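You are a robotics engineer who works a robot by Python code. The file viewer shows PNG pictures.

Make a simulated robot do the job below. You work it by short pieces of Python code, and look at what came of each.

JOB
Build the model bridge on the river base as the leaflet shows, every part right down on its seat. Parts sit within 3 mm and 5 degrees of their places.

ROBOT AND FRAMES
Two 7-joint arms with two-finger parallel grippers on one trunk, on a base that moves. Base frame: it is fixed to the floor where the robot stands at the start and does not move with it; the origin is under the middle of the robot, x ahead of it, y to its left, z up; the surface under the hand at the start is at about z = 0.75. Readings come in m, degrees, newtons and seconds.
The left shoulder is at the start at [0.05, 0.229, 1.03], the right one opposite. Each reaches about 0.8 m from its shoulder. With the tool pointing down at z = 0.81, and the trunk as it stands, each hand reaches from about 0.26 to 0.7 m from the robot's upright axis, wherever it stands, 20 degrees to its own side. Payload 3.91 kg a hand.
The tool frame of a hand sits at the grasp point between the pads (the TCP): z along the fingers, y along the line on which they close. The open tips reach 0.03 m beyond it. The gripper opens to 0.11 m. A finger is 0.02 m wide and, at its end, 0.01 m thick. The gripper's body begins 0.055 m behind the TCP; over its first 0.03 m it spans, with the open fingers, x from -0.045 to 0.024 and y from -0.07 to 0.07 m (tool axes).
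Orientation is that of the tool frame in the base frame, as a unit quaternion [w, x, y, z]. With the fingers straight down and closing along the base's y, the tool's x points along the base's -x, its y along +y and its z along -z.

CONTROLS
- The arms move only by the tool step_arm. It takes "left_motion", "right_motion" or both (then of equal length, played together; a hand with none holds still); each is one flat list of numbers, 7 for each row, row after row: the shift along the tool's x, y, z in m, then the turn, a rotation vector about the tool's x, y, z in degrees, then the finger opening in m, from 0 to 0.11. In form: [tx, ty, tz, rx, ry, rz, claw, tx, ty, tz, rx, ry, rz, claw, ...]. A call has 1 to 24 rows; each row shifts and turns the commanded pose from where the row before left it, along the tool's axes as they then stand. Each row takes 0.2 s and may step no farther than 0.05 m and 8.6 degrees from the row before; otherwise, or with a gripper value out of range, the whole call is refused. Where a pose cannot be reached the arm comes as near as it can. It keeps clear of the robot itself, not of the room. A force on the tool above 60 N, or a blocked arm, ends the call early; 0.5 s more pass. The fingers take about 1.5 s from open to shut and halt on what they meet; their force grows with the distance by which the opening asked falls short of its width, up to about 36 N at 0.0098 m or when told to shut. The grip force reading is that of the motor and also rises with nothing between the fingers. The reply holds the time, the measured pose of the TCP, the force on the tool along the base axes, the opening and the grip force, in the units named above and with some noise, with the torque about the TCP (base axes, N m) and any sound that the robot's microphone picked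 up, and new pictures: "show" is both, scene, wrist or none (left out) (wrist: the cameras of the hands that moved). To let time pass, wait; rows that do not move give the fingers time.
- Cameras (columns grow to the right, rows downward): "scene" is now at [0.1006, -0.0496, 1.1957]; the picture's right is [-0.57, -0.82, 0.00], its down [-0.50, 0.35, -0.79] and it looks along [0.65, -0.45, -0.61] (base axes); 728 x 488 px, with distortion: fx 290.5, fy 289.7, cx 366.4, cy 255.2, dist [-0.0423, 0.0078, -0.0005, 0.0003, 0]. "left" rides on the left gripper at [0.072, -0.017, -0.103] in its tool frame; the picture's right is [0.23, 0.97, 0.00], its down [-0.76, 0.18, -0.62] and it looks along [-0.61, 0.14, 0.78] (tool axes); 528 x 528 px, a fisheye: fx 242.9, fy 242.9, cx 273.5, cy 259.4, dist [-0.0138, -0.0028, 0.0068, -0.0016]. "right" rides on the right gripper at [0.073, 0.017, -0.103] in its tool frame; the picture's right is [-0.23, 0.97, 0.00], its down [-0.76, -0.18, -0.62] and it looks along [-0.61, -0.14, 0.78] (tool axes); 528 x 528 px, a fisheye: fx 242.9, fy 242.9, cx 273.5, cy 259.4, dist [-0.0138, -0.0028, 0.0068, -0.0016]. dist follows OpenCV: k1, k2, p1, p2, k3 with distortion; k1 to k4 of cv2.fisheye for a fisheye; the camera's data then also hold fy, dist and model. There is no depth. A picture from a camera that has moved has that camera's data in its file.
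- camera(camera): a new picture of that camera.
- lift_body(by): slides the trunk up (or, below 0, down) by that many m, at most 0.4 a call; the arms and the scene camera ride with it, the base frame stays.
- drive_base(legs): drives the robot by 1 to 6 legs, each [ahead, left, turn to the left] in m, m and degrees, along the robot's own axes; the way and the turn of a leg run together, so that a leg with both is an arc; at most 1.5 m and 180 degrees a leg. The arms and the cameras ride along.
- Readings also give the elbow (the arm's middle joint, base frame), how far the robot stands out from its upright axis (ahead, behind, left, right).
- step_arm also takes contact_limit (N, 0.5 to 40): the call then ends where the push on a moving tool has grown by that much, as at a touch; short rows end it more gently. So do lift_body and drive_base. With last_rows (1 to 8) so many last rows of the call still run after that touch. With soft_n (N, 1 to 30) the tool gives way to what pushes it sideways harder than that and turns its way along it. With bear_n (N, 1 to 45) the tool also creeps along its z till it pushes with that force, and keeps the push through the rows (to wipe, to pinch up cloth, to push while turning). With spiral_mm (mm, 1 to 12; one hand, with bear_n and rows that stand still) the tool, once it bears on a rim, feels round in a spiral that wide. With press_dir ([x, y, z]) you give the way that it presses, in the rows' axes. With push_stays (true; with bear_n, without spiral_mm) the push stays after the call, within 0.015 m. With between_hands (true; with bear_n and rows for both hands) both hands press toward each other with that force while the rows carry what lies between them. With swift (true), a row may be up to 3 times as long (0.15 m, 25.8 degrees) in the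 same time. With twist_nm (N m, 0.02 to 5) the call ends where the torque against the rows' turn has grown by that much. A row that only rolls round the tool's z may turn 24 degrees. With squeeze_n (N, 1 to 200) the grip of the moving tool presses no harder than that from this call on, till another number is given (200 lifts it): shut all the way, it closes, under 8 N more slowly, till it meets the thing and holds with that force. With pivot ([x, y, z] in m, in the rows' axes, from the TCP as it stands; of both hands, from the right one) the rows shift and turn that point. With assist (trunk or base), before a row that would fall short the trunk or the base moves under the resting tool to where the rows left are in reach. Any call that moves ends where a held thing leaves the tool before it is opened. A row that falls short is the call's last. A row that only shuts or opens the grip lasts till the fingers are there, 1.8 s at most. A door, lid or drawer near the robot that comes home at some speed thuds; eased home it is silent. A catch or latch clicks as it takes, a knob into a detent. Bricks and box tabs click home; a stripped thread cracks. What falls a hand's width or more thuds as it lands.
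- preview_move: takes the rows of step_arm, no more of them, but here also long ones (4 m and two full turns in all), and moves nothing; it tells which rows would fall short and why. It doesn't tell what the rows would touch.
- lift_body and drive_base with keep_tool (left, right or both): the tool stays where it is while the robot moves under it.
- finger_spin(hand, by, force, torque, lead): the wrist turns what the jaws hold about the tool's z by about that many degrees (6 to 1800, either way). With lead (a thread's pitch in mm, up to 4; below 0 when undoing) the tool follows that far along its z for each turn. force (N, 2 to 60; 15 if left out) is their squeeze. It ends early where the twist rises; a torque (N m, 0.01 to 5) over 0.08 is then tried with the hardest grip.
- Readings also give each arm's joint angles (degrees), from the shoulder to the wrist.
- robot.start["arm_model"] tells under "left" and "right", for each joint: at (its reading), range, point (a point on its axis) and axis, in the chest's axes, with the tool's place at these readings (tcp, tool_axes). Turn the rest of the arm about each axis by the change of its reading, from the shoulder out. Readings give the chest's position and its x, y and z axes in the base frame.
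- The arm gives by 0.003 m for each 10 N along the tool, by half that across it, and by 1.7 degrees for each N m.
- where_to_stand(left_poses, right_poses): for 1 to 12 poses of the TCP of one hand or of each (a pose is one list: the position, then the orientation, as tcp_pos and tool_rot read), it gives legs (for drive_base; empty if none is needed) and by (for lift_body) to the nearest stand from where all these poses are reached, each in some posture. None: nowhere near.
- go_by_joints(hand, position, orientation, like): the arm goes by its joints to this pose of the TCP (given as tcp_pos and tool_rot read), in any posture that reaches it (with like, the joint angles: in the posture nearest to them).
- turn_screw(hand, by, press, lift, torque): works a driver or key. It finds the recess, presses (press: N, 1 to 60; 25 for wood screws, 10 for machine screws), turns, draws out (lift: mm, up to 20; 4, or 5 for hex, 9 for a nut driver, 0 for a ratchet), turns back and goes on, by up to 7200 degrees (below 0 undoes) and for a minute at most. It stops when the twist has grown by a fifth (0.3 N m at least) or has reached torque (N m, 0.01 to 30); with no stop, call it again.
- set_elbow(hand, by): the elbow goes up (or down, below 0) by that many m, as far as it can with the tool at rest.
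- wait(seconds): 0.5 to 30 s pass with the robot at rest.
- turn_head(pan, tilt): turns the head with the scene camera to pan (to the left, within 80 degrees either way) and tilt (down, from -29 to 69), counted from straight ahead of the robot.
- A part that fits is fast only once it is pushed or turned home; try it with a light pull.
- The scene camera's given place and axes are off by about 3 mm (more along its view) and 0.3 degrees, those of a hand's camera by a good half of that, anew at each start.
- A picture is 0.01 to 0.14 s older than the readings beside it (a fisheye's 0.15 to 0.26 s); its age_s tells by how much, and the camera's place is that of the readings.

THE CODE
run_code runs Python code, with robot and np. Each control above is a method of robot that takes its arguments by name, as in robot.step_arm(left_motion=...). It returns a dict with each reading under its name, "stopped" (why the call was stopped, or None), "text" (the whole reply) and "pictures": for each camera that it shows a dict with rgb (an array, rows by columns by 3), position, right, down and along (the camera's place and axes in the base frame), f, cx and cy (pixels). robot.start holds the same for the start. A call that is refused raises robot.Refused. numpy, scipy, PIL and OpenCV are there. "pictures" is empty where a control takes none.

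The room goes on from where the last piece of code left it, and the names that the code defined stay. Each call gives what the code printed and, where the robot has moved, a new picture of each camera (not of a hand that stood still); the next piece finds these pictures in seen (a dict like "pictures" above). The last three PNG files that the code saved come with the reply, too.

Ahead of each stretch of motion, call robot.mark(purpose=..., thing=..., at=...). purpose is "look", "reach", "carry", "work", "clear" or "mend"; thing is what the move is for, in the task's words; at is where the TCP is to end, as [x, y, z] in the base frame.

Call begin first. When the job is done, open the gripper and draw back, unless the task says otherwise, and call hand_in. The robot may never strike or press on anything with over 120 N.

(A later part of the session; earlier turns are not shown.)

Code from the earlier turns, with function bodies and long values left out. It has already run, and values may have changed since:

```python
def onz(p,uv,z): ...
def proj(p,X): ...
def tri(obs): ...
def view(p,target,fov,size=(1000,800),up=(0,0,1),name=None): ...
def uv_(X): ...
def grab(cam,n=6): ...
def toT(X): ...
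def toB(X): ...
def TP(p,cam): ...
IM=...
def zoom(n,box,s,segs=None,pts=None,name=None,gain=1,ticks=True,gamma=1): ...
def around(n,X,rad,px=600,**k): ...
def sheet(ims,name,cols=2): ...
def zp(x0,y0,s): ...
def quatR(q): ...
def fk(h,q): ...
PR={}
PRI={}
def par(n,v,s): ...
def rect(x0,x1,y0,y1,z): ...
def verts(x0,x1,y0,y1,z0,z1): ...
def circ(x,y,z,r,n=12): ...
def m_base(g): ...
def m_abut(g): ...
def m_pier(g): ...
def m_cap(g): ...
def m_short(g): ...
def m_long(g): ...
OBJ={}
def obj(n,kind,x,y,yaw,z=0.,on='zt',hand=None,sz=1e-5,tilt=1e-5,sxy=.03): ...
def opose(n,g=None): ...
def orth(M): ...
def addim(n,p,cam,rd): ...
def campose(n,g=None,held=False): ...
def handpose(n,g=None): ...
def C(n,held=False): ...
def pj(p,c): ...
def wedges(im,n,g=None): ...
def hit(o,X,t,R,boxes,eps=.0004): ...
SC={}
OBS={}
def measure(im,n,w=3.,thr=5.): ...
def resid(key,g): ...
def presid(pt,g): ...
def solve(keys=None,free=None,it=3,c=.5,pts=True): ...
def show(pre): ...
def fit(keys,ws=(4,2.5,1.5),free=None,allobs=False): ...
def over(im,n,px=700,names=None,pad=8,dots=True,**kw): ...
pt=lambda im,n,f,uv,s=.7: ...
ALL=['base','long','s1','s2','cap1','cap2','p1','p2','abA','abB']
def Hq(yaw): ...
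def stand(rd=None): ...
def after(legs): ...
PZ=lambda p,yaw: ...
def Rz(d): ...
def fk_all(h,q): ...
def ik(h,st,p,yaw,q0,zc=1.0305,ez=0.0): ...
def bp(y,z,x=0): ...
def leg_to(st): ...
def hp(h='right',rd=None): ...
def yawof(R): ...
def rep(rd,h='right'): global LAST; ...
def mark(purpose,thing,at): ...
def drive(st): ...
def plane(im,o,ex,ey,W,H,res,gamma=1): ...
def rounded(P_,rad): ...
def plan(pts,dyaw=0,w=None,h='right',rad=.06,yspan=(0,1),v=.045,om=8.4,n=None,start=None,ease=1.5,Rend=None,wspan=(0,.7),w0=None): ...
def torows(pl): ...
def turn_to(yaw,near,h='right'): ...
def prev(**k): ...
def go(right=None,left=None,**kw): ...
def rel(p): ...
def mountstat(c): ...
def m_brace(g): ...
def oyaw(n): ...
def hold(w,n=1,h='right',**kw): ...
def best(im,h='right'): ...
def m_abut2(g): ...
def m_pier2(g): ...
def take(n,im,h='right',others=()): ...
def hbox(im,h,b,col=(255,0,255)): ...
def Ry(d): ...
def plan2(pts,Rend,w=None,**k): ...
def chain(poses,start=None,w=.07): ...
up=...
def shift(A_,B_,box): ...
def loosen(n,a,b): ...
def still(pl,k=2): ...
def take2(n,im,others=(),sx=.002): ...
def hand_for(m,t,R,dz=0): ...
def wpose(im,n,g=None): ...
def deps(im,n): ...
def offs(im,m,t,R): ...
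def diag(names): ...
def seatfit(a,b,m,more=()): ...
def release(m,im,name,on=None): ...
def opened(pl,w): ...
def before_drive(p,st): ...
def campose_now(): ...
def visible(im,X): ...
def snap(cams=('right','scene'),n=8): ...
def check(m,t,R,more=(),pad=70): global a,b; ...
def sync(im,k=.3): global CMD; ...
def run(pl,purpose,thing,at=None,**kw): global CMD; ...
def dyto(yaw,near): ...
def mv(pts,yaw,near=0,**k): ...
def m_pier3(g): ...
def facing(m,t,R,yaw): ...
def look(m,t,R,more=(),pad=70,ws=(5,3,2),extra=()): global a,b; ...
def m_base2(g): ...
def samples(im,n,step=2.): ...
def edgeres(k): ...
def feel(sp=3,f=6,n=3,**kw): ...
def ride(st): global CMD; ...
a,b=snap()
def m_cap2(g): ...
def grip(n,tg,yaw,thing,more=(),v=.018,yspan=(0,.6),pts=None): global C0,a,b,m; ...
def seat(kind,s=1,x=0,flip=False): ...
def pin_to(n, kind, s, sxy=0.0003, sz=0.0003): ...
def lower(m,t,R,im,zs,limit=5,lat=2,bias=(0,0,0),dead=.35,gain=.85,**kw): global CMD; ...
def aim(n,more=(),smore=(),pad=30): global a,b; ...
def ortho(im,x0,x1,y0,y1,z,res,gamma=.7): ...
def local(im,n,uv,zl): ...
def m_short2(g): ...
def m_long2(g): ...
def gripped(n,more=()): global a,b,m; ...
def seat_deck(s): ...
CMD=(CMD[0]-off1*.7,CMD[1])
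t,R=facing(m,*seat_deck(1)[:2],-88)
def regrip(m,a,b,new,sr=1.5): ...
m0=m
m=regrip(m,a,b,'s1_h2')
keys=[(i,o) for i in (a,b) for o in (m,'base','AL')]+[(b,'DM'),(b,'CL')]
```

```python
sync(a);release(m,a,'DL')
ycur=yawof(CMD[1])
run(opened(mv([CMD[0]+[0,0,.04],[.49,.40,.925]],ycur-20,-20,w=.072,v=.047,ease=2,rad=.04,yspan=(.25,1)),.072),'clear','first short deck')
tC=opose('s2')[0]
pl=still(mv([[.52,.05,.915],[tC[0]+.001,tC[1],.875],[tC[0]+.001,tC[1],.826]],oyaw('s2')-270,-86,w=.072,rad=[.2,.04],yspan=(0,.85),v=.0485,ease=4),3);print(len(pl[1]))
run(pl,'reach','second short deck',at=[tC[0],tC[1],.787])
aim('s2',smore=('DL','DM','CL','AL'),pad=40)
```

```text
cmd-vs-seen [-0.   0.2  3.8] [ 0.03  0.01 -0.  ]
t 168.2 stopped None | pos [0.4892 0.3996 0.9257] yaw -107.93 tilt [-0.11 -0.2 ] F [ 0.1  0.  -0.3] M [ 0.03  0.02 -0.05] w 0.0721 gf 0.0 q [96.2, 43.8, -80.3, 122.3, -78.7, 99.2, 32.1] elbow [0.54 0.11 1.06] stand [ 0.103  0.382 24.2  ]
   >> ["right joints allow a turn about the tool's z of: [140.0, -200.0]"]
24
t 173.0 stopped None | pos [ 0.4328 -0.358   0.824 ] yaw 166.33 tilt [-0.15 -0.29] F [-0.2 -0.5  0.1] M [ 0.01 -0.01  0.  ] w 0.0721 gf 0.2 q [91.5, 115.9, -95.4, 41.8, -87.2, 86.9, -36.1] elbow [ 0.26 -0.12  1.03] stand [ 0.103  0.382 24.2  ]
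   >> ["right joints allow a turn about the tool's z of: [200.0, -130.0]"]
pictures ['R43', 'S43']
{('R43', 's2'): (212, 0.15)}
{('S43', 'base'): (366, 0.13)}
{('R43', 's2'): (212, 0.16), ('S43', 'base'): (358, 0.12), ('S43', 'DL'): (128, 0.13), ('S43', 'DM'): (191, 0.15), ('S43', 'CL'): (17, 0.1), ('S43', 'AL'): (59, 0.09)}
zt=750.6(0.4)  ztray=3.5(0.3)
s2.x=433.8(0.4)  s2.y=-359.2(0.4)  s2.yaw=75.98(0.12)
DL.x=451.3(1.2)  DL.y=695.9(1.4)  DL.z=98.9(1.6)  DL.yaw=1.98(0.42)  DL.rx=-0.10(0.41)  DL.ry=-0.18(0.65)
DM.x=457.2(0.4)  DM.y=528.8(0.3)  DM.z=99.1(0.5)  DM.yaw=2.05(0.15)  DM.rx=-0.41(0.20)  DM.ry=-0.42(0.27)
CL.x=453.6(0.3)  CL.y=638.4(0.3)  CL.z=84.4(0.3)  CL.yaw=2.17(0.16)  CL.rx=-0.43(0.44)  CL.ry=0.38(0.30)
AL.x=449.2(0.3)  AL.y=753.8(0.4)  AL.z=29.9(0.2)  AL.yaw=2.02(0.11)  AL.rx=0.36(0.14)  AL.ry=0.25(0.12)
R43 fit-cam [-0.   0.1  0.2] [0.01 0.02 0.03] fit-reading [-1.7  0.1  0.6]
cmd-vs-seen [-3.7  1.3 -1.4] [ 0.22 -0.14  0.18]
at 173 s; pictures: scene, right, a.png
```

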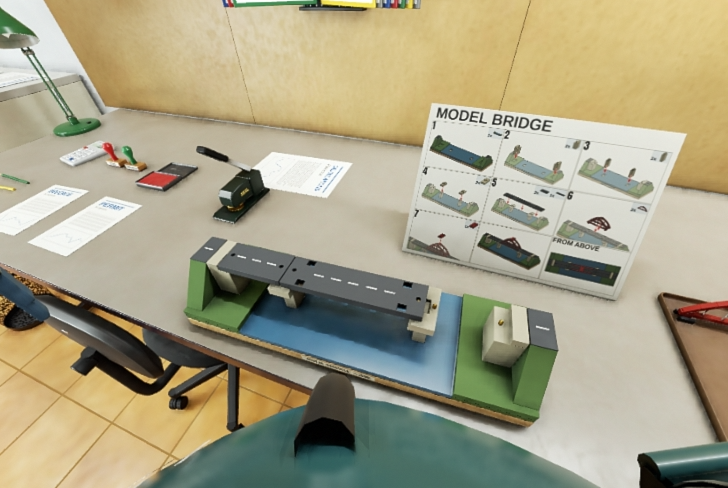

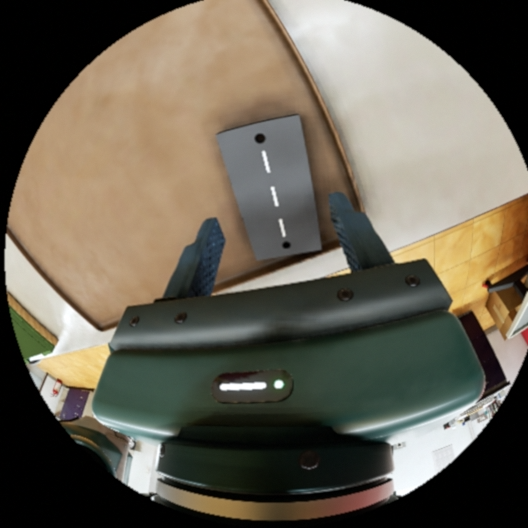

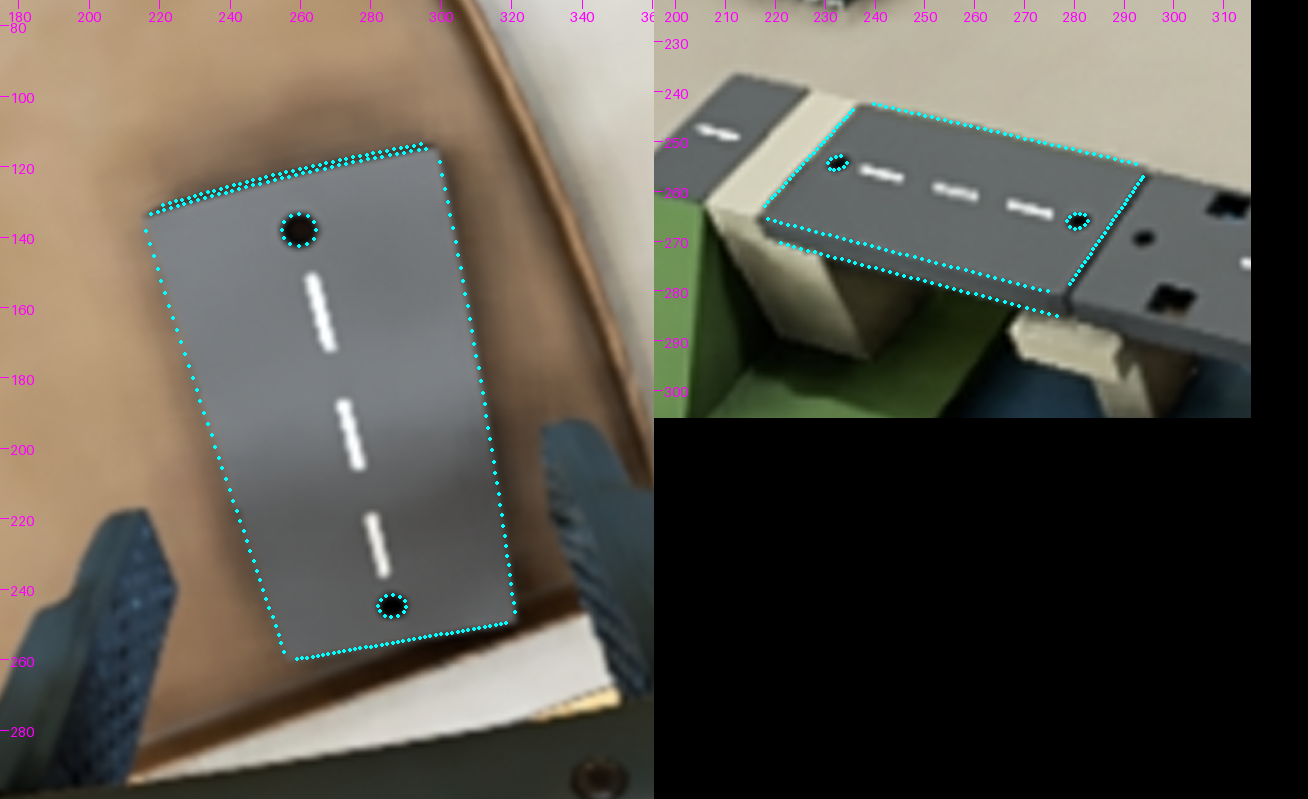

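```python
tC=opose('s2')[0];tg=np.array([tC[0],tC[1]+.001,tC[2]+.0325])
grip('s2',tg,oyaw('s2')-270,'second short deck')
CMD=(CMD[0]-np.array([-.0037,.0013,-.0014])*.7,CMD[1])
t,R=facing(m,*seat_deck(-1)[:2],-88);ph,Rh=hand_for(m,t,R)
pl=still(mv([[CMD[0][0]+.005,CMD[0][1]+.01,.89],[.53,.08,.925],[*ph[:2],.925],ph+up*.02],yawof(Rh),106,rad=[.08,.2,.035],yspan=(.1,.8),v=.0492,ease=3.3),3);print(len(pl[1]))
run(pl,'carry','second short deck',at=ph)
look(m,lambda:seat_deck(-1)[0],R,more=('DM','CR','AR'),ws=(4,3,2),pad=60);
```

```text
t 174.4 stopped None | pos [ 0.437  -0.358   0.7859] yaw 165.75 tilt [-0.04 -0.25] F [-0.3 -0.2 -0.6] M [-0.03 -0.02  0.  ] w 0.0721 gf 0.1 q [97.0, 114.4, -105.0, 39.4, -85.0, 82.4, -36.4] elbow [ 0.27 -0.12  1.01] stand [ 0.103  0.382 24.2  ]
   >> ["right joints allow a turn about the tool's z of: [210.0, -130.0]"]
t 175.5 stopped None | pos [ 0.4372 -0.3579  0.786 ] yaw 165.75 tilt [-0.04 -0.25] F [-0.1  1.1 -0.3] M [ 0.02 -0.02 -0.01] w 0.0568 gf 36.3 q [97.0, 114.4, -105.0, 39.4, -85.0, 82.4, -36.4] elbow [ 0.26 -0.12  1.01] stand [ 0.103  0.382 24.2  ]
   >> ["right joints allow a turn about the tool's z of: [210.0, -130.0]"]
pictures ['R44', 'S44']
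{('R44', 's2_h'): (144, 0.13)}
{('R44', 's2_h'): (144, 0.11)}
s2_h.x=0.5(0.2)  s2_h.y=-0.0(0.1)  s2_h.z=-31.4(0.4)  s2_h.yaw=-89.94(0.13)  s2_h.rx=-0.04(0.25)  s2_h.ry=-0.04(0.37)
R44 fit-cam [ 0.   0.  -0.2] [-0. -0.  0.] fit-reading [-1.1 -0.9 -0.5]
cmd-vs-seen [ 2.3 -0.7 -1.1] [ 0.16  0.01 -0.29]
24
t 180.4 stopped None | pos [0.4641 0.3624 0.8979] yaw -87.82 tilt [-0.03  0.25] F [-0.4 -0.7 -0.2] M [-0.01  0.01 -0.02] w 0.0568 gf 35.7 q [82.9, 49.4, -71.3, 132.5, -84.4, 103.0, 15.2] elbow [0.53 0.08 1.02] stand [ 0.103  0.382 24.2  ]
   >> ["right joints allow a turn about the tool's z of: [160.0, -180.0]"]
pictures ['R45', 'S45']
{('R45', 'base'): (98, 0.35), ('R45', 'DM'): (139, 0.25), ('R45', 'CR'): (51, 0.17)}
{('S45', 'base'): (252, 0.15)}
{('R45', 'base'): (97, 0.25), ('R45', 's2_h'): (119, 0.19), ('R45', 'DM'): (141, 0.16), ('R45', 'CR'): (51, 0.29), ('S45', 'base'): (243, 0.13), ('S45', 's2_h'): (78, 0.12), ('S45', 'DM'): (190, 0.17), ('S45', 'CR'): (28, 0.17), ('S45', 'AR'): (41, 0.13)}
scene0=3.3(0.3)  scene1=0.8(0.4)  scene2=-9.1(0.4)  scene3=0.30(0.03)  scene4=-0.34(0.03)  scene5=0.29(0.02)  right0=-0.7(0.1)  right1=2.1(0.2)  right2=-5.1(0.3)  right3=-0.17(0.03)  right4=0.09(0.03)  right5=-0.23(0.03)
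zt=750.6(0.4)  ztray=3.5(0.3)  base.x=457.9(0.2)  base.y=528.4(0.2)  base.yaw=2.05(0.03)  s2_h.x=0.4(0.2)  s2_h.y=0.0(0.1)  s2_h.z=-31.4(0.4)  s2_h.yaw=-89.93(0.09)  s2_h.rx=-0.16(0.17)  s2_h.ry=-0.09(0.32)
DM.x=457.6(0.3)  DM.y=528.9(0.3)  DM.z=98.7(0.3)  DM.yaw=2.20(0.08)  DM.rx=-0.19(0.10)  DM.ry=-0.39(0.24)
CR.x=461.9(0.2)  CR.y=418.7(0.2)  CR.z=84.5(0.2)  CR.yaw=1.77(0.14)  CR.rx=0.69(0.37)  CR.ry=0.30(0.21)
AR.x=465.7(0.3)  AR.y=303.9(0.3)  AR.z=29.9(0.2)  AR.yaw=-177.88(0.14)  AR.rx=-0.01(0.18)  AR.ry=0.02(0.14)
R45 fit-cam [-0.4 -0.4 -0.3] [ 0.   -0.12  0.08] fit-reading [-1.8 -0.8  0.8]
cmd-vs-seen [-1.4 -0.2 -1.5] [-0.13 -0.05  0.25]
offset from seat (base axes) mm [-1.45 -0.12 18.54] deg [0.03 0.05 0.26]
at 180 s; pictures: scene, right, a.png
```

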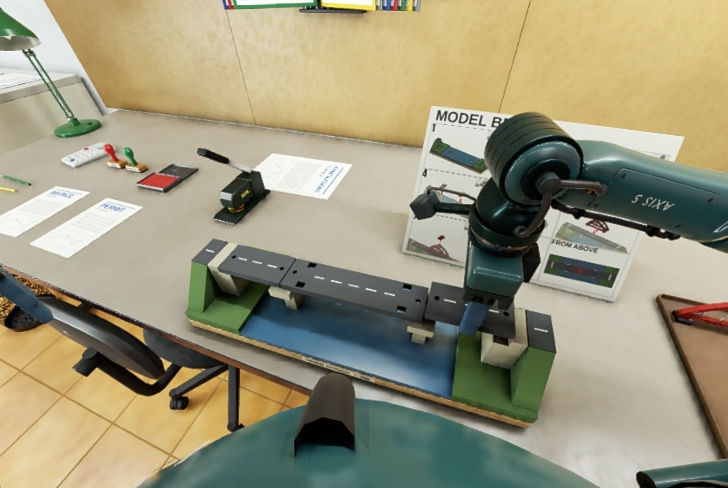

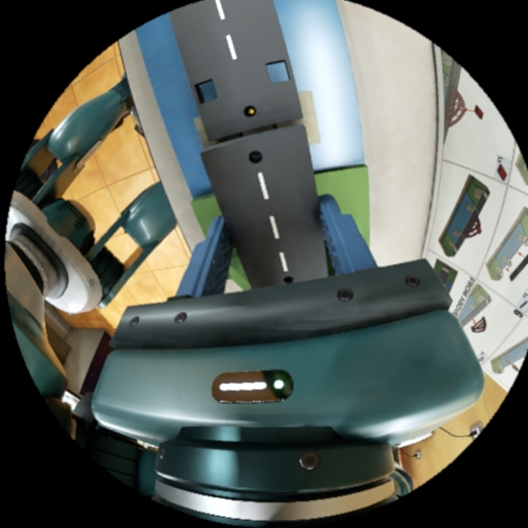

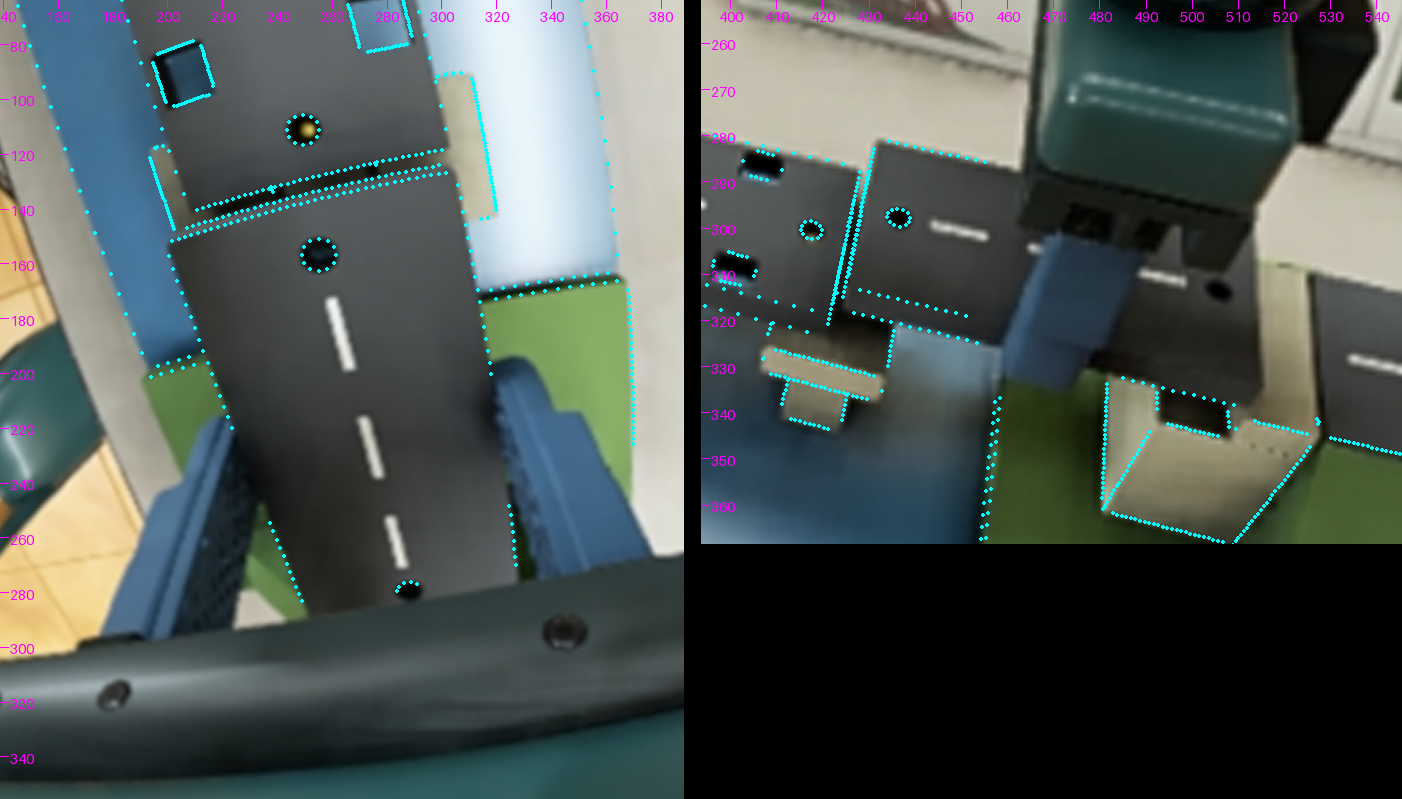

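```python
t,R=facing(m,*seat_deck(-1)[:2],-88)
rd=lower(m,t,R,a,[.0172,.0155,*np.arange(.0138,-.0035,-.0016)],limit=5,gain=.6,bias=(0,.0007,0))
check(m,t,R,more=('DM','CR','AR'),pad=60);
```

```text
corr [  0.87   0.81 -18.54] [ 0.   0.  -0.3] rows 13
t 182.9 stopped stopped in row 10 (right hand): the force on the tool changed by as much as was asked; the commanded pose now lies on the row's line, as far along as the tool got | pos [0.463  0.363  0.8872] yaw -88.44 tilt [0.04 0.11] F [ 1.2 -0.5 -0.8] M [-0.03 -0.   -0.02] w 0.0568 gf 35.8 q [81.2, 49.5, -72.4, 132.9, -86.8, 102.0, 15.5] elbow [0.53 0.08 1.01] stand [ 0.103  0.382 24.2  ]
   >> ["right joints allow a turn about the tool's z of: [150.0, -180.0]", "stopped in row 10 (right hand): the force on the tool changed by as much as was asked; the commanded pose now lies on the row's line, as far along as the tool got"]
pictures ['R46', 'S46']
{('R46', 'base'): (78, 0.87), ('S46', 'base'): (242, 0.16), ('S46', 's2_h'): (60, 0.17), ('R46', 's2_h'): (111, 0.22), ('R46', 'DM'): (48, 0.35), ('R46', 'CR'): (11, 0.5), ('S46', 'DM'): (164, 0.24), ('S46', 'CR'): (26, 0.18), ('S46', 'AR'): (28, 0.27)}
R46 fit-cam [-0.4 -0.5  1.4] [ 0.1  -0.06  0.29] fit-reading [-2.3 -0.6  0.8]
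offset from seat (base axes) mm [-2.95  0.74  7.88] deg [0.14 0.07 0.2 ]
at 183 s; pictures: scene, right, a.png
```

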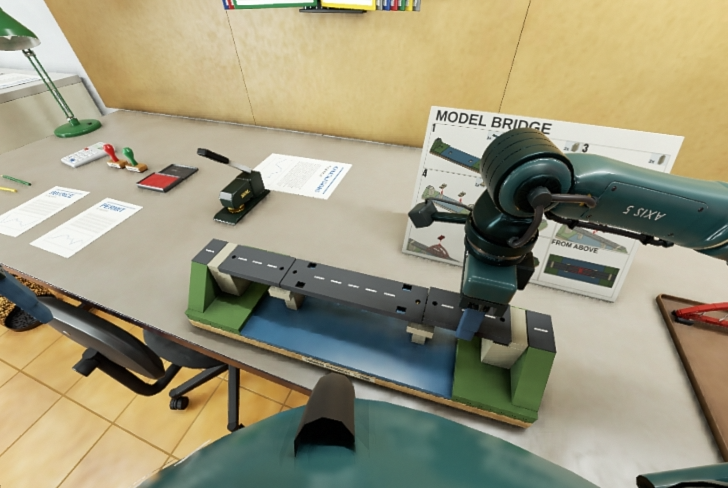

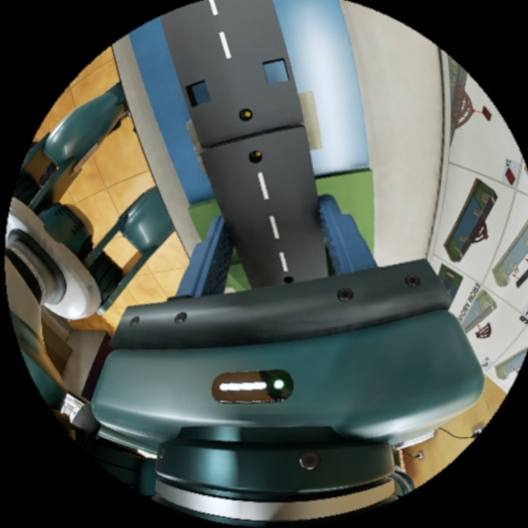

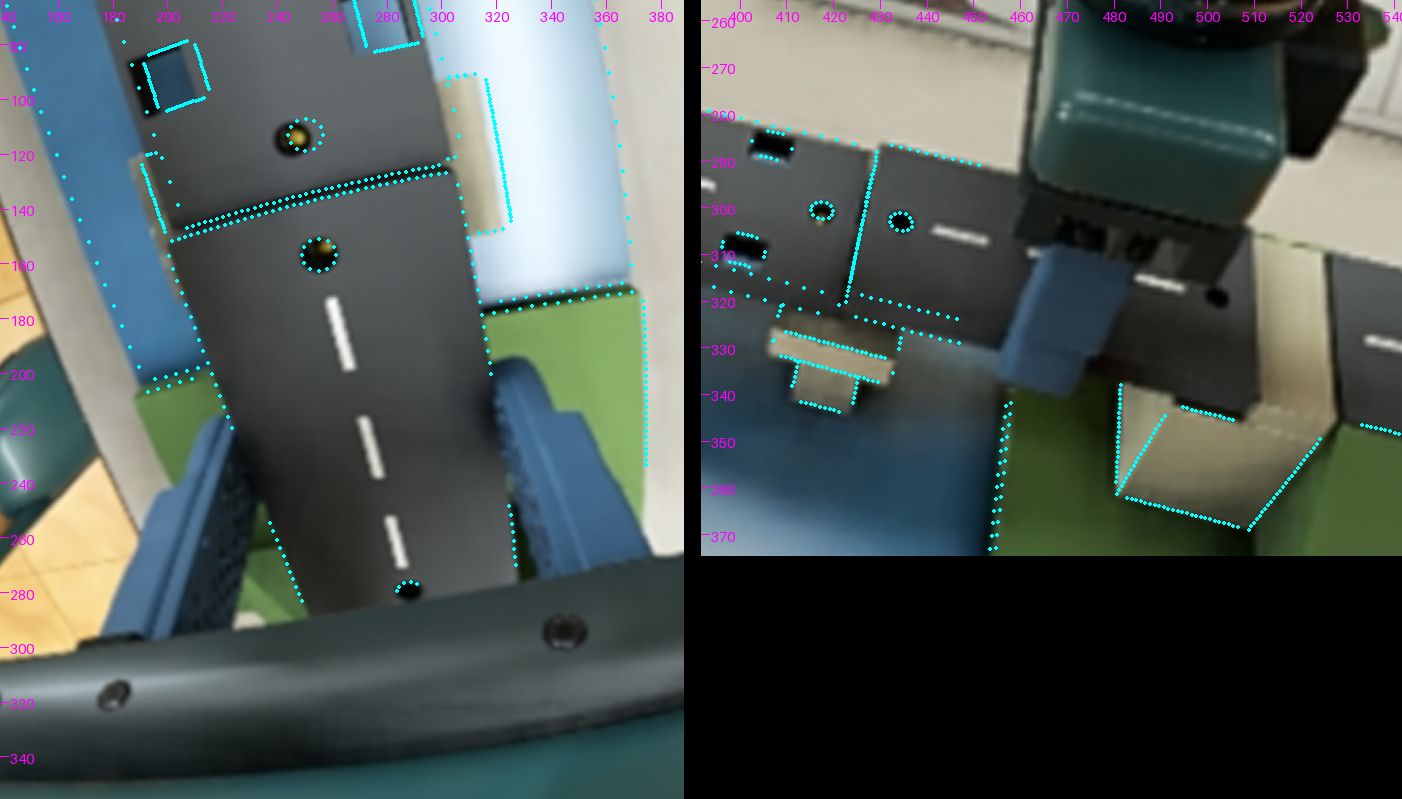

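```python
import inspect
show('R46~');show('R45~')
for k in [k for k in OBS if k[0]=='R46']: OBS.pop(k)
for i in range(6): PR[f'R46~{i}']=0.
print(SC['R46'])
fit([(a,'base'),(a,'DM'),(a,'AR')],(7,5,3,2,1.5),free=lambda n:n.startswith(a+'~'))
show('R46~')
t,R=facing(m,*seat_deck(-1)[:2],-88)
offs(a,m,t,R)
sheet([over(a,m,900,pad=70,names=[m,'base','DM','AR','CR']),over(b,m,700,pad=30,names=[m,'base','DM'])],'a.png')
```

```text
R46~0=-0.4(0.3)  R46~1=-0.5(0.2)  R46~2=1.4(0.2)  R46~3=0.10(0.09)  R46~4=-0.06(0.10)  R46~5=0.29(0.09)
R45~0=-0.4(0.4)  R45~1=-0.4(0.3)  R45~2=-0.3(0.3)  R45~3=0.00(0.09)  R45~4=-0.12(0.09)  R45~5=0.08(0.07)
['base', 'brace', 'leaf', 'AR', 'AL', 'PL', 'PRt', 'CR', 'CL', 'DM', 'DL', 's2_h']
{('R46', 'base'): (98, 0.16), ('R46', 'DM'): (106, 0.19)}
R46~0=2.2(0.2)  R46~1=-0.2(0.2)  R46~2=-1.1(0.2)  R46~3=-0.05(0.08)  R46~4=0.03(0.07)  R46~5=0.06(0.06)
offset from seat (base axes) mm [-0.91  0.71  5.6 ] deg [ 0.    0.17 -0.03]
at 183 s; pictures: a.png
```

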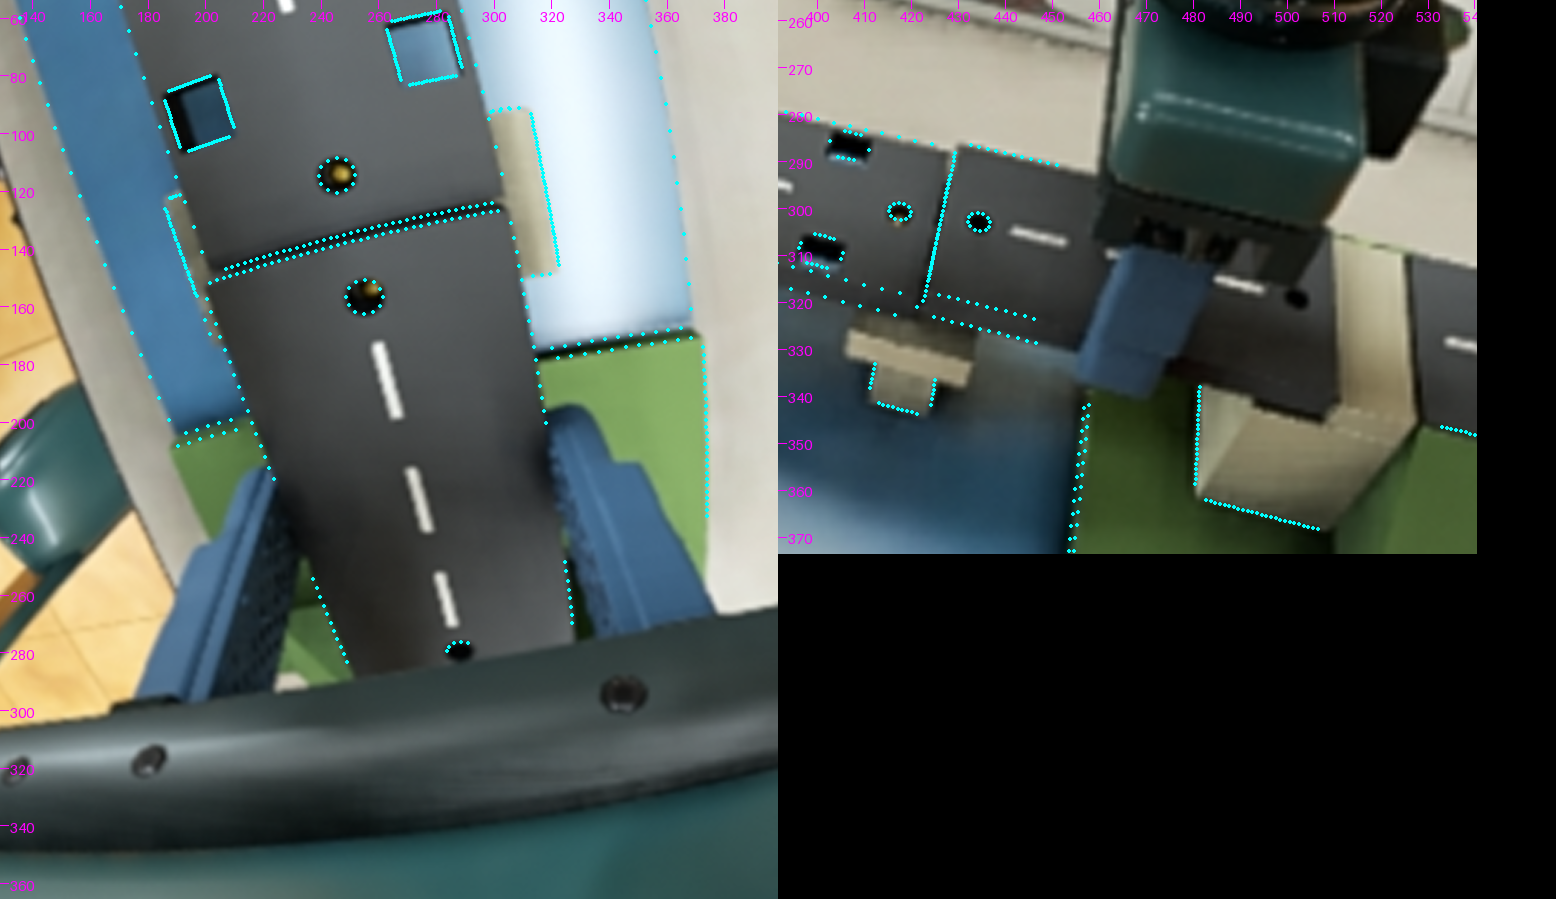

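```python
sync(a)
mark('carry','short deck',hand_for(m,t,R)[0])
rd=lower(m,t,R,a,[.0058,.0055,.004,.0025,.001,-.0005,-.0015],limit=6,lat=1,gain=1.0)
d=check(m,t,R,more=('DM',))
```

```text
cmd-vs-seen [-0.3  0.1  7.8] [-0.12  0.09  0.06]
corr [ 0.93 -0.68 -5.6 ] [0. 0. 0.] rows 7
t 184.5 stopped None | pos [0.4636 0.3627 0.8785] yaw -88.44 tilt [0.04 0.11] F [0.  0.6 0.4] M [ 0.01 -0.01  0.07] w 0.0568 gf 36.1 q [80.5, 50.0, -72.8, 133.1, -87.7, 101.5, 15.1] elbow [0.53 0.08 1.01] stand [ 0.103  0.382 24.2  ]
   >> ["right joints allow a turn about the tool's z of: [150.0, -180.0]"]
pictures ['R47', 'S47']
{('R47', 'base'): (100, 0.17), ('S47', 'base'): (236, 0.19), ('S47', 's2_h'): (61, 0.12), ('R47', 's2_h'): (123, 0.24), ('R47', 'DM'): (110, 0.22), ('S47', 'DM'): (193, 0.18)}
R47 fit-cam [ 0.4 -0.1 -0.1] [-0.09  0.11 -0.01] fit-reading [-0.8 -1.5  2.4]
offset from seat (base axes) mm [-0.95 -0.48  0.78] deg [-0.01  0.13 -0.07]
at 185 s; pictures: scene, right, a.png
```

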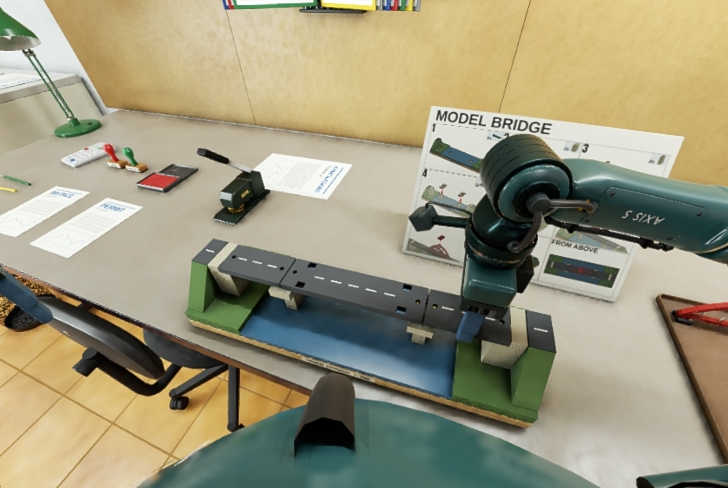

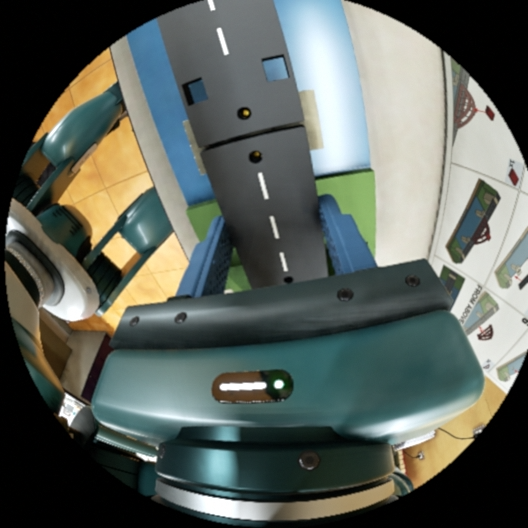

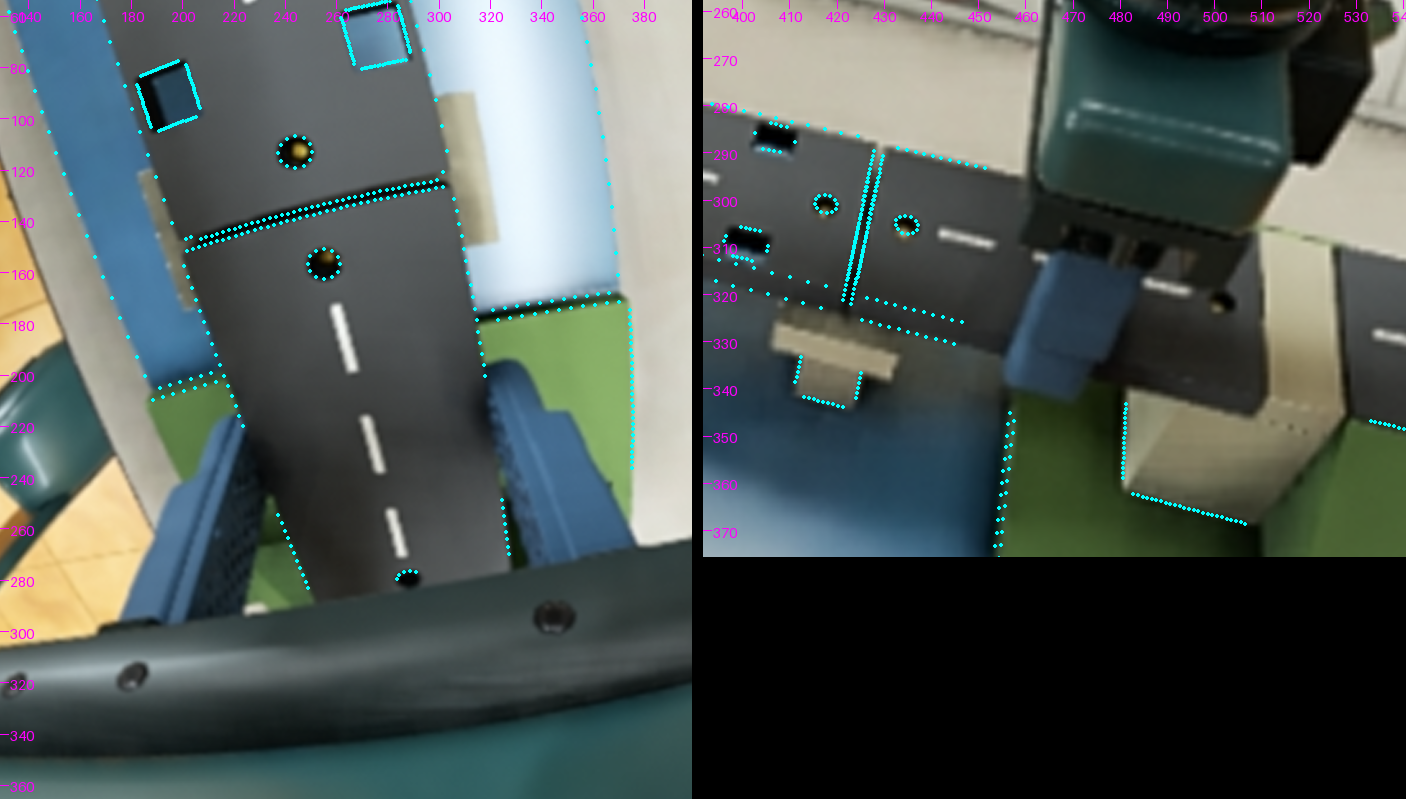

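```python
def box3(im,lo,hi,px=800,**k):
    P_=np.array([[x,y,z] for x in(lo[0],hi[0]) for y in np.linspace(lo[1],hi[1],5) for z in (lo[2],hi[2])]);uv=proj(C(im),P_)
    l=np.maximum(uv.min(0)-4,0);h=np.minimum(uv.max(0)+4,IM[im]['rgb'].shape[1::-1]);return zoom(im,(*l,*h),px/(h-l).max(),**k)
A1=([.64,-.21,.75],[.672,-.01,.845]);A2=([.64,-.41,.75],[.672,-.21,.845])
for n in ['R30','R31','R34','R35','R38','R39','R42','R43','R44']: print(n,C(n)['position'].round(3),C(n)['along'].round(2))
sheet([box3('R30',*A2,gamma=.8),box3('R31',*A2,gamma=.8),box3('R38',*A1,gamma=.8),box3('R39',*A1,gamma=.8)],'a.png')
sheet([box3('R34',*A1,gamma=.8),box3('R34',*A2,gamma=.8),box3('S38',*A1,gamma=.8),box3('S30',*A2,gamma=.8)],'b.png')
```

```text
R30 [ 0.609 -0.29   0.937] [-0.47 -0.42 -0.78]
R31 [ 0.607 -0.291  0.895] [-0.46 -0.42 -0.78]
R34 [ 0.44  -0.056  0.933] [-0.14 -0.61 -0.78]
R35 [ 0.435 -0.056  0.894] [-0.14 -0.61 -0.78]
R38 [ 0.635 -0.136  0.941] [-0.63  0.04 -0.78]
R39 [ 0.636 -0.14   0.895] [-0.62  0.04 -0.78]
R42 [0.466 0.767 0.992] [-0.12 -0.6  -0.79]
R43 [ 0.5   -0.393  0.933] [-0.56  0.28 -0.78]
R44 [ 0.504 -0.394  0.894] [-0.56  0.29 -0.78]
at 185 s; pictures: a.png, b.png
```

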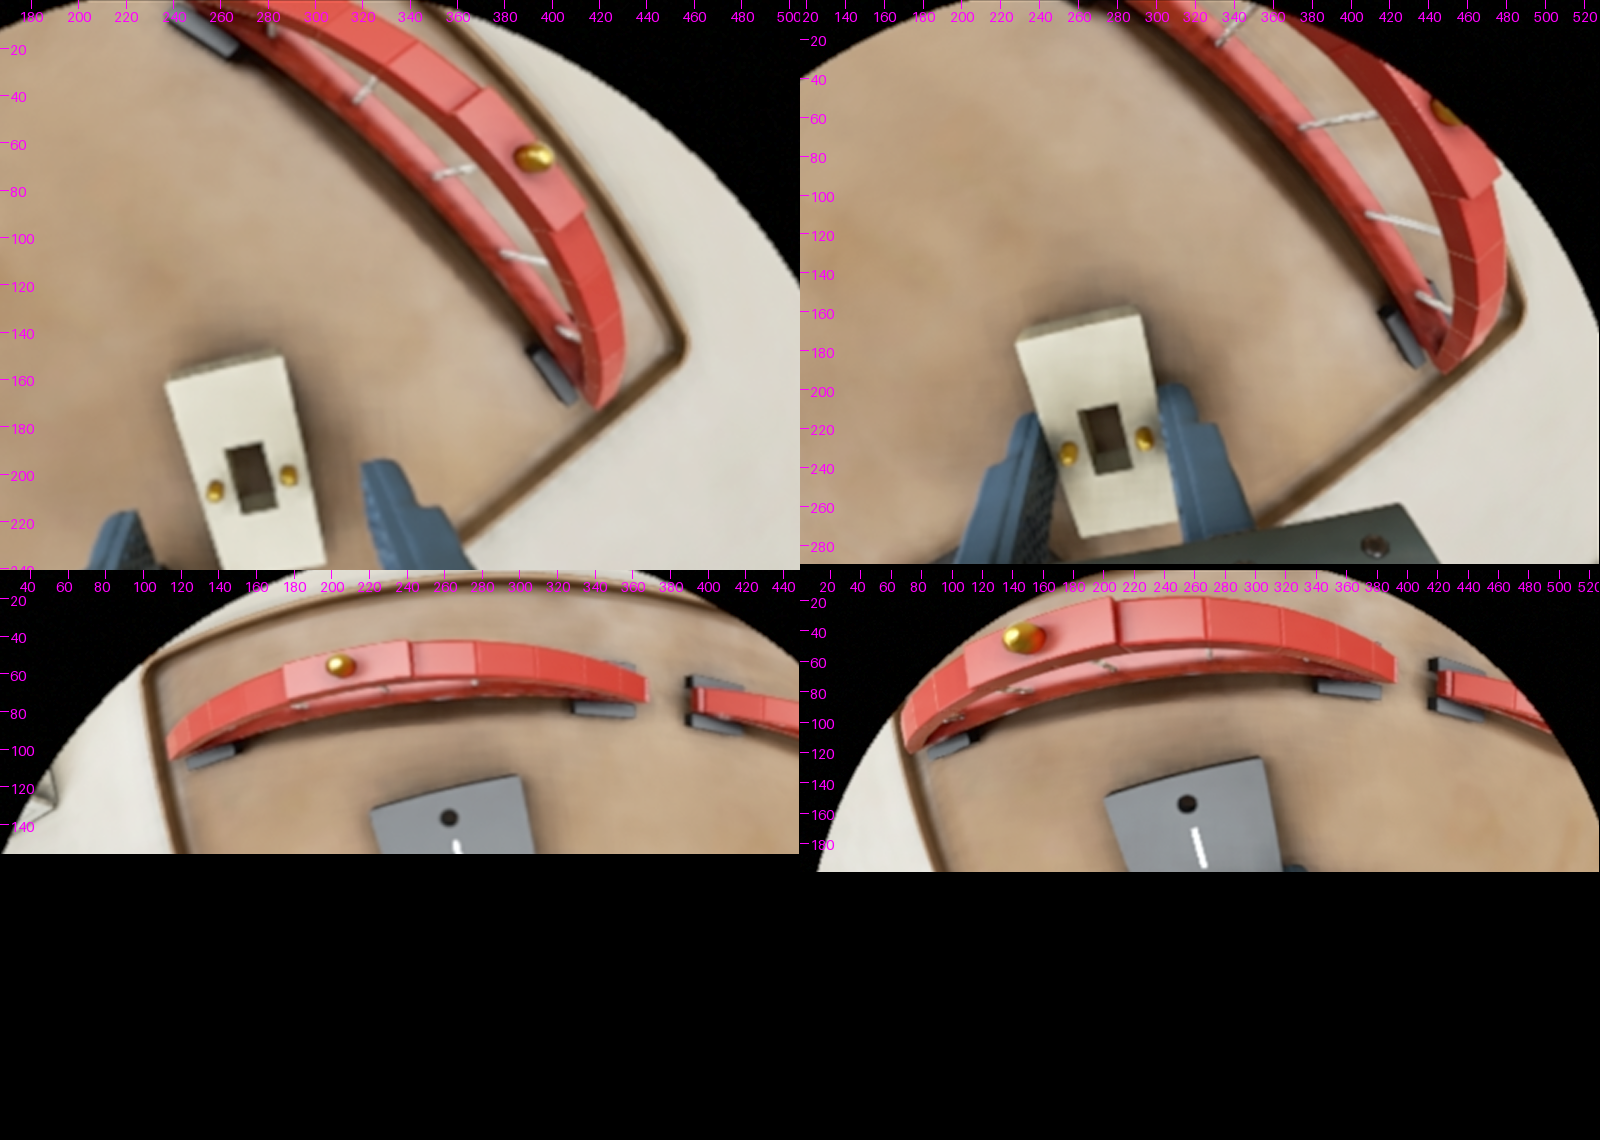

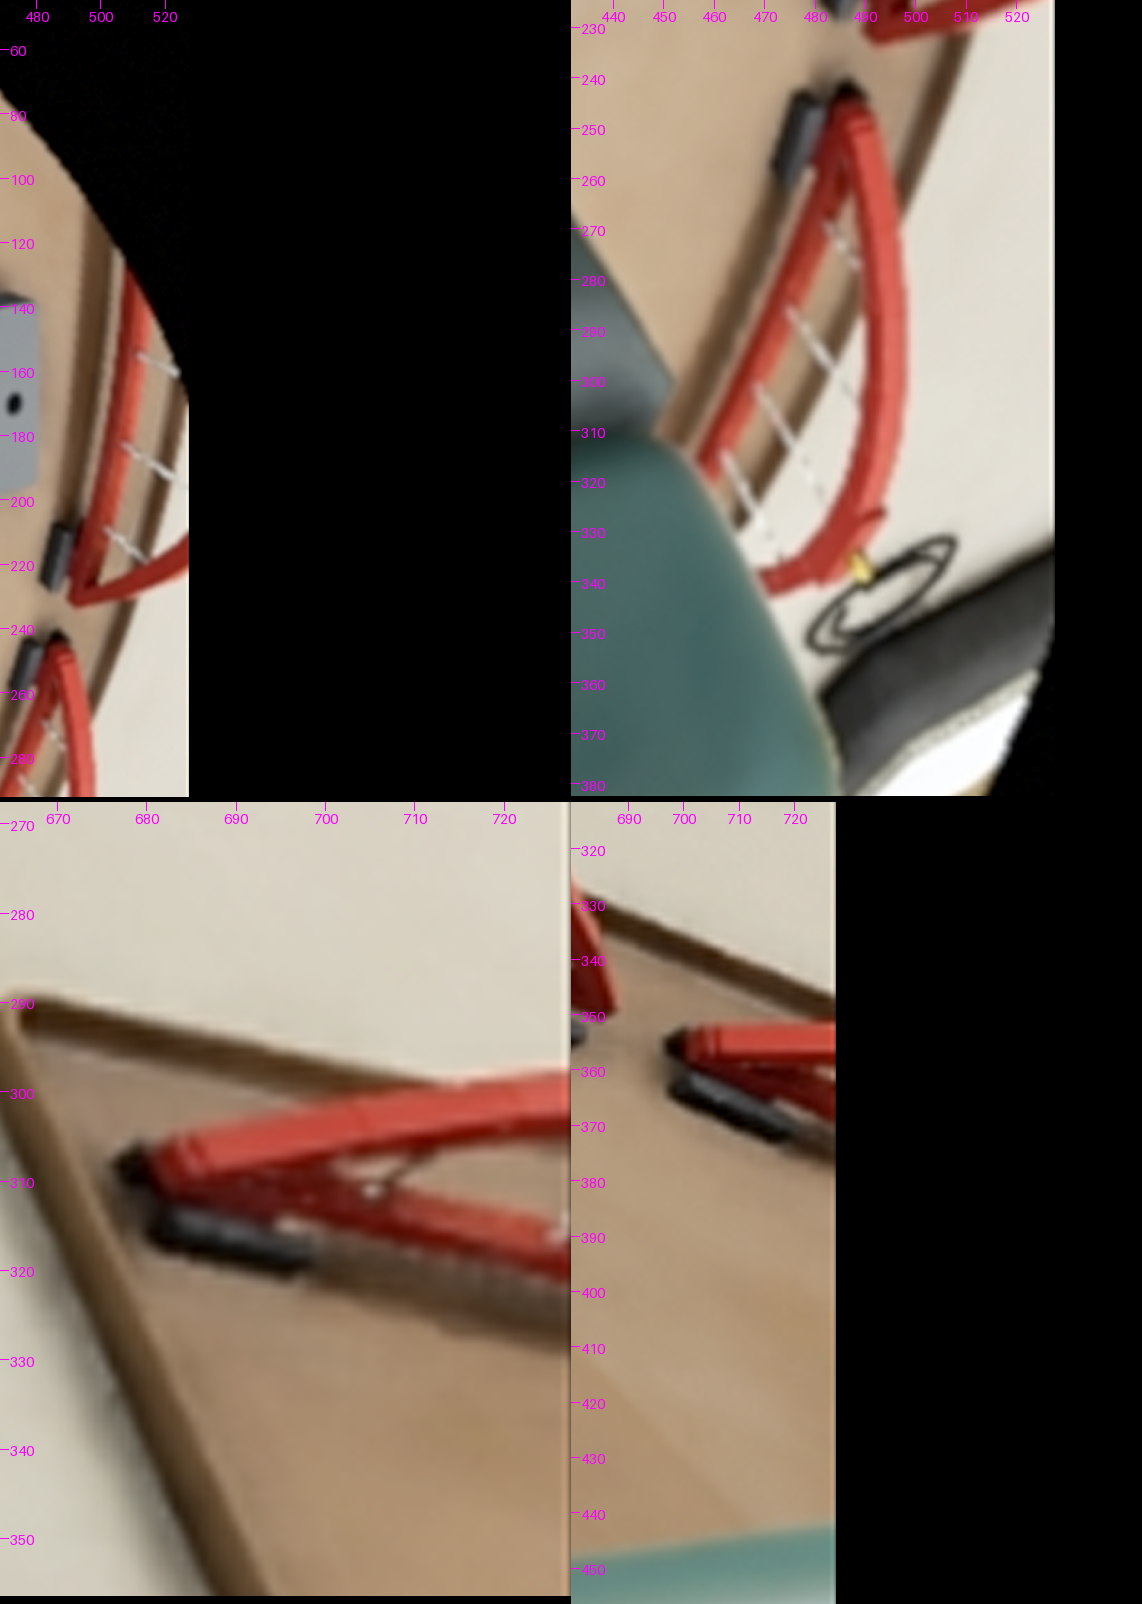

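```python
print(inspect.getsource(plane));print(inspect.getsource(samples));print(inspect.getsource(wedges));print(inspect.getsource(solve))
def score(im,yc):
    c=C(im);P_=np.array([[.6515,yc+dy,z] for dy,z in((-.09,.765),(.09,.765),(0,.83),(0,.77))]);uv=proj(c,P_);H,W=c['rgb'].shape[:2]
    ins=[(0<u<W and 0<v<H and (im[0]=='S' or np.hypot(u-264,v-264)<275)) for u,v in uv]
    return sum(ins),round(float(np.linalg.norm(uv[2]-uv[3])),0),round(float(np.linalg.norm(uv[0]-uv[1])),0)
for im in IM:
    s1,s2=score(im,-.109),score(im,-.3127)
    if max(s1[0],s2[0])>=4: print(im,s1,s2)
```

```text
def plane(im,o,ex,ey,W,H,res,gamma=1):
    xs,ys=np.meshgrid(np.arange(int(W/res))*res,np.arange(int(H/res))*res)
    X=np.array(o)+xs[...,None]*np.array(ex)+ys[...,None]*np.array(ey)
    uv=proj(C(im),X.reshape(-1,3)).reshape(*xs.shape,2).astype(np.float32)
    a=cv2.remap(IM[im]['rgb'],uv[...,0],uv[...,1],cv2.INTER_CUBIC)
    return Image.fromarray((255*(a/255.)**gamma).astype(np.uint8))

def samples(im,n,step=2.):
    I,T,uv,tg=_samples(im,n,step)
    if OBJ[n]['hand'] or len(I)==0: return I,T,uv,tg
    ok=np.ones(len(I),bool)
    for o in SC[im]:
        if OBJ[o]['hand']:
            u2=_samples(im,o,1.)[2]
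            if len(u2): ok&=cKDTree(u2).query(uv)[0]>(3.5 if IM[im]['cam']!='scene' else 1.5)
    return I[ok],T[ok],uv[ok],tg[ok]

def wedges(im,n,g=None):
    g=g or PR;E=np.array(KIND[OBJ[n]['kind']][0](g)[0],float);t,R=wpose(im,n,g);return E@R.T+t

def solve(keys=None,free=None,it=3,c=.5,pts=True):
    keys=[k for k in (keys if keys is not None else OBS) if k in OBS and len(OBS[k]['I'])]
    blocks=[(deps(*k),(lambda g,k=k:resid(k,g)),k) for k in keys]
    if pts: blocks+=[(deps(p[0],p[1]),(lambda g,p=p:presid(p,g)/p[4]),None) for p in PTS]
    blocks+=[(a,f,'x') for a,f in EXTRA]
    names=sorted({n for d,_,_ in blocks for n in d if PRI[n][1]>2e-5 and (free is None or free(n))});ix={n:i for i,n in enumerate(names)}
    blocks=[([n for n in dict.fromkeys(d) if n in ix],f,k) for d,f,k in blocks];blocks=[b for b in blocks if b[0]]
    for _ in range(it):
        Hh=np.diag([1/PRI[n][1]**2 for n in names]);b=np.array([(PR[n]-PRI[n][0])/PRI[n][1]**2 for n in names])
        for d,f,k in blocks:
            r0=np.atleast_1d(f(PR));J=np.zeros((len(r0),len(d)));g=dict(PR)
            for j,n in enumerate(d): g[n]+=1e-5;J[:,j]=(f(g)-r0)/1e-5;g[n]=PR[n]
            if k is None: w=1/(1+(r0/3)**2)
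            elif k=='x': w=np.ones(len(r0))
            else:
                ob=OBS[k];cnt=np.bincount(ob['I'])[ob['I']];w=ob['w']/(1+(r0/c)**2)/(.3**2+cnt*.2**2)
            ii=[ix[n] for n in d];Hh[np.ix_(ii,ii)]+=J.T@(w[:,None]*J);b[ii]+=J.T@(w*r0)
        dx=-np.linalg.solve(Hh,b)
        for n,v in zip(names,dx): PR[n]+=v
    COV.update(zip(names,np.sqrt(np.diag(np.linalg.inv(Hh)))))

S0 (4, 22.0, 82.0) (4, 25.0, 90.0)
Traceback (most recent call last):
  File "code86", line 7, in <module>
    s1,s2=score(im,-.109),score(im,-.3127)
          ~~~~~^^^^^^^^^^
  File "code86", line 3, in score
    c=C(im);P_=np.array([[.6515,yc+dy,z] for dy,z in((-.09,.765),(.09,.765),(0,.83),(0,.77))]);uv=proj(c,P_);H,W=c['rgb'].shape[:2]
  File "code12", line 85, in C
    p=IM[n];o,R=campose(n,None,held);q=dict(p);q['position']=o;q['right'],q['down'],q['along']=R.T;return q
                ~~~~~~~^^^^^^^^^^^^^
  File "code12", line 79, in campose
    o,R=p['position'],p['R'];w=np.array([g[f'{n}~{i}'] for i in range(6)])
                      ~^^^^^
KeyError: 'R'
at 185 s; pictures: none, as the robot has not moved
```

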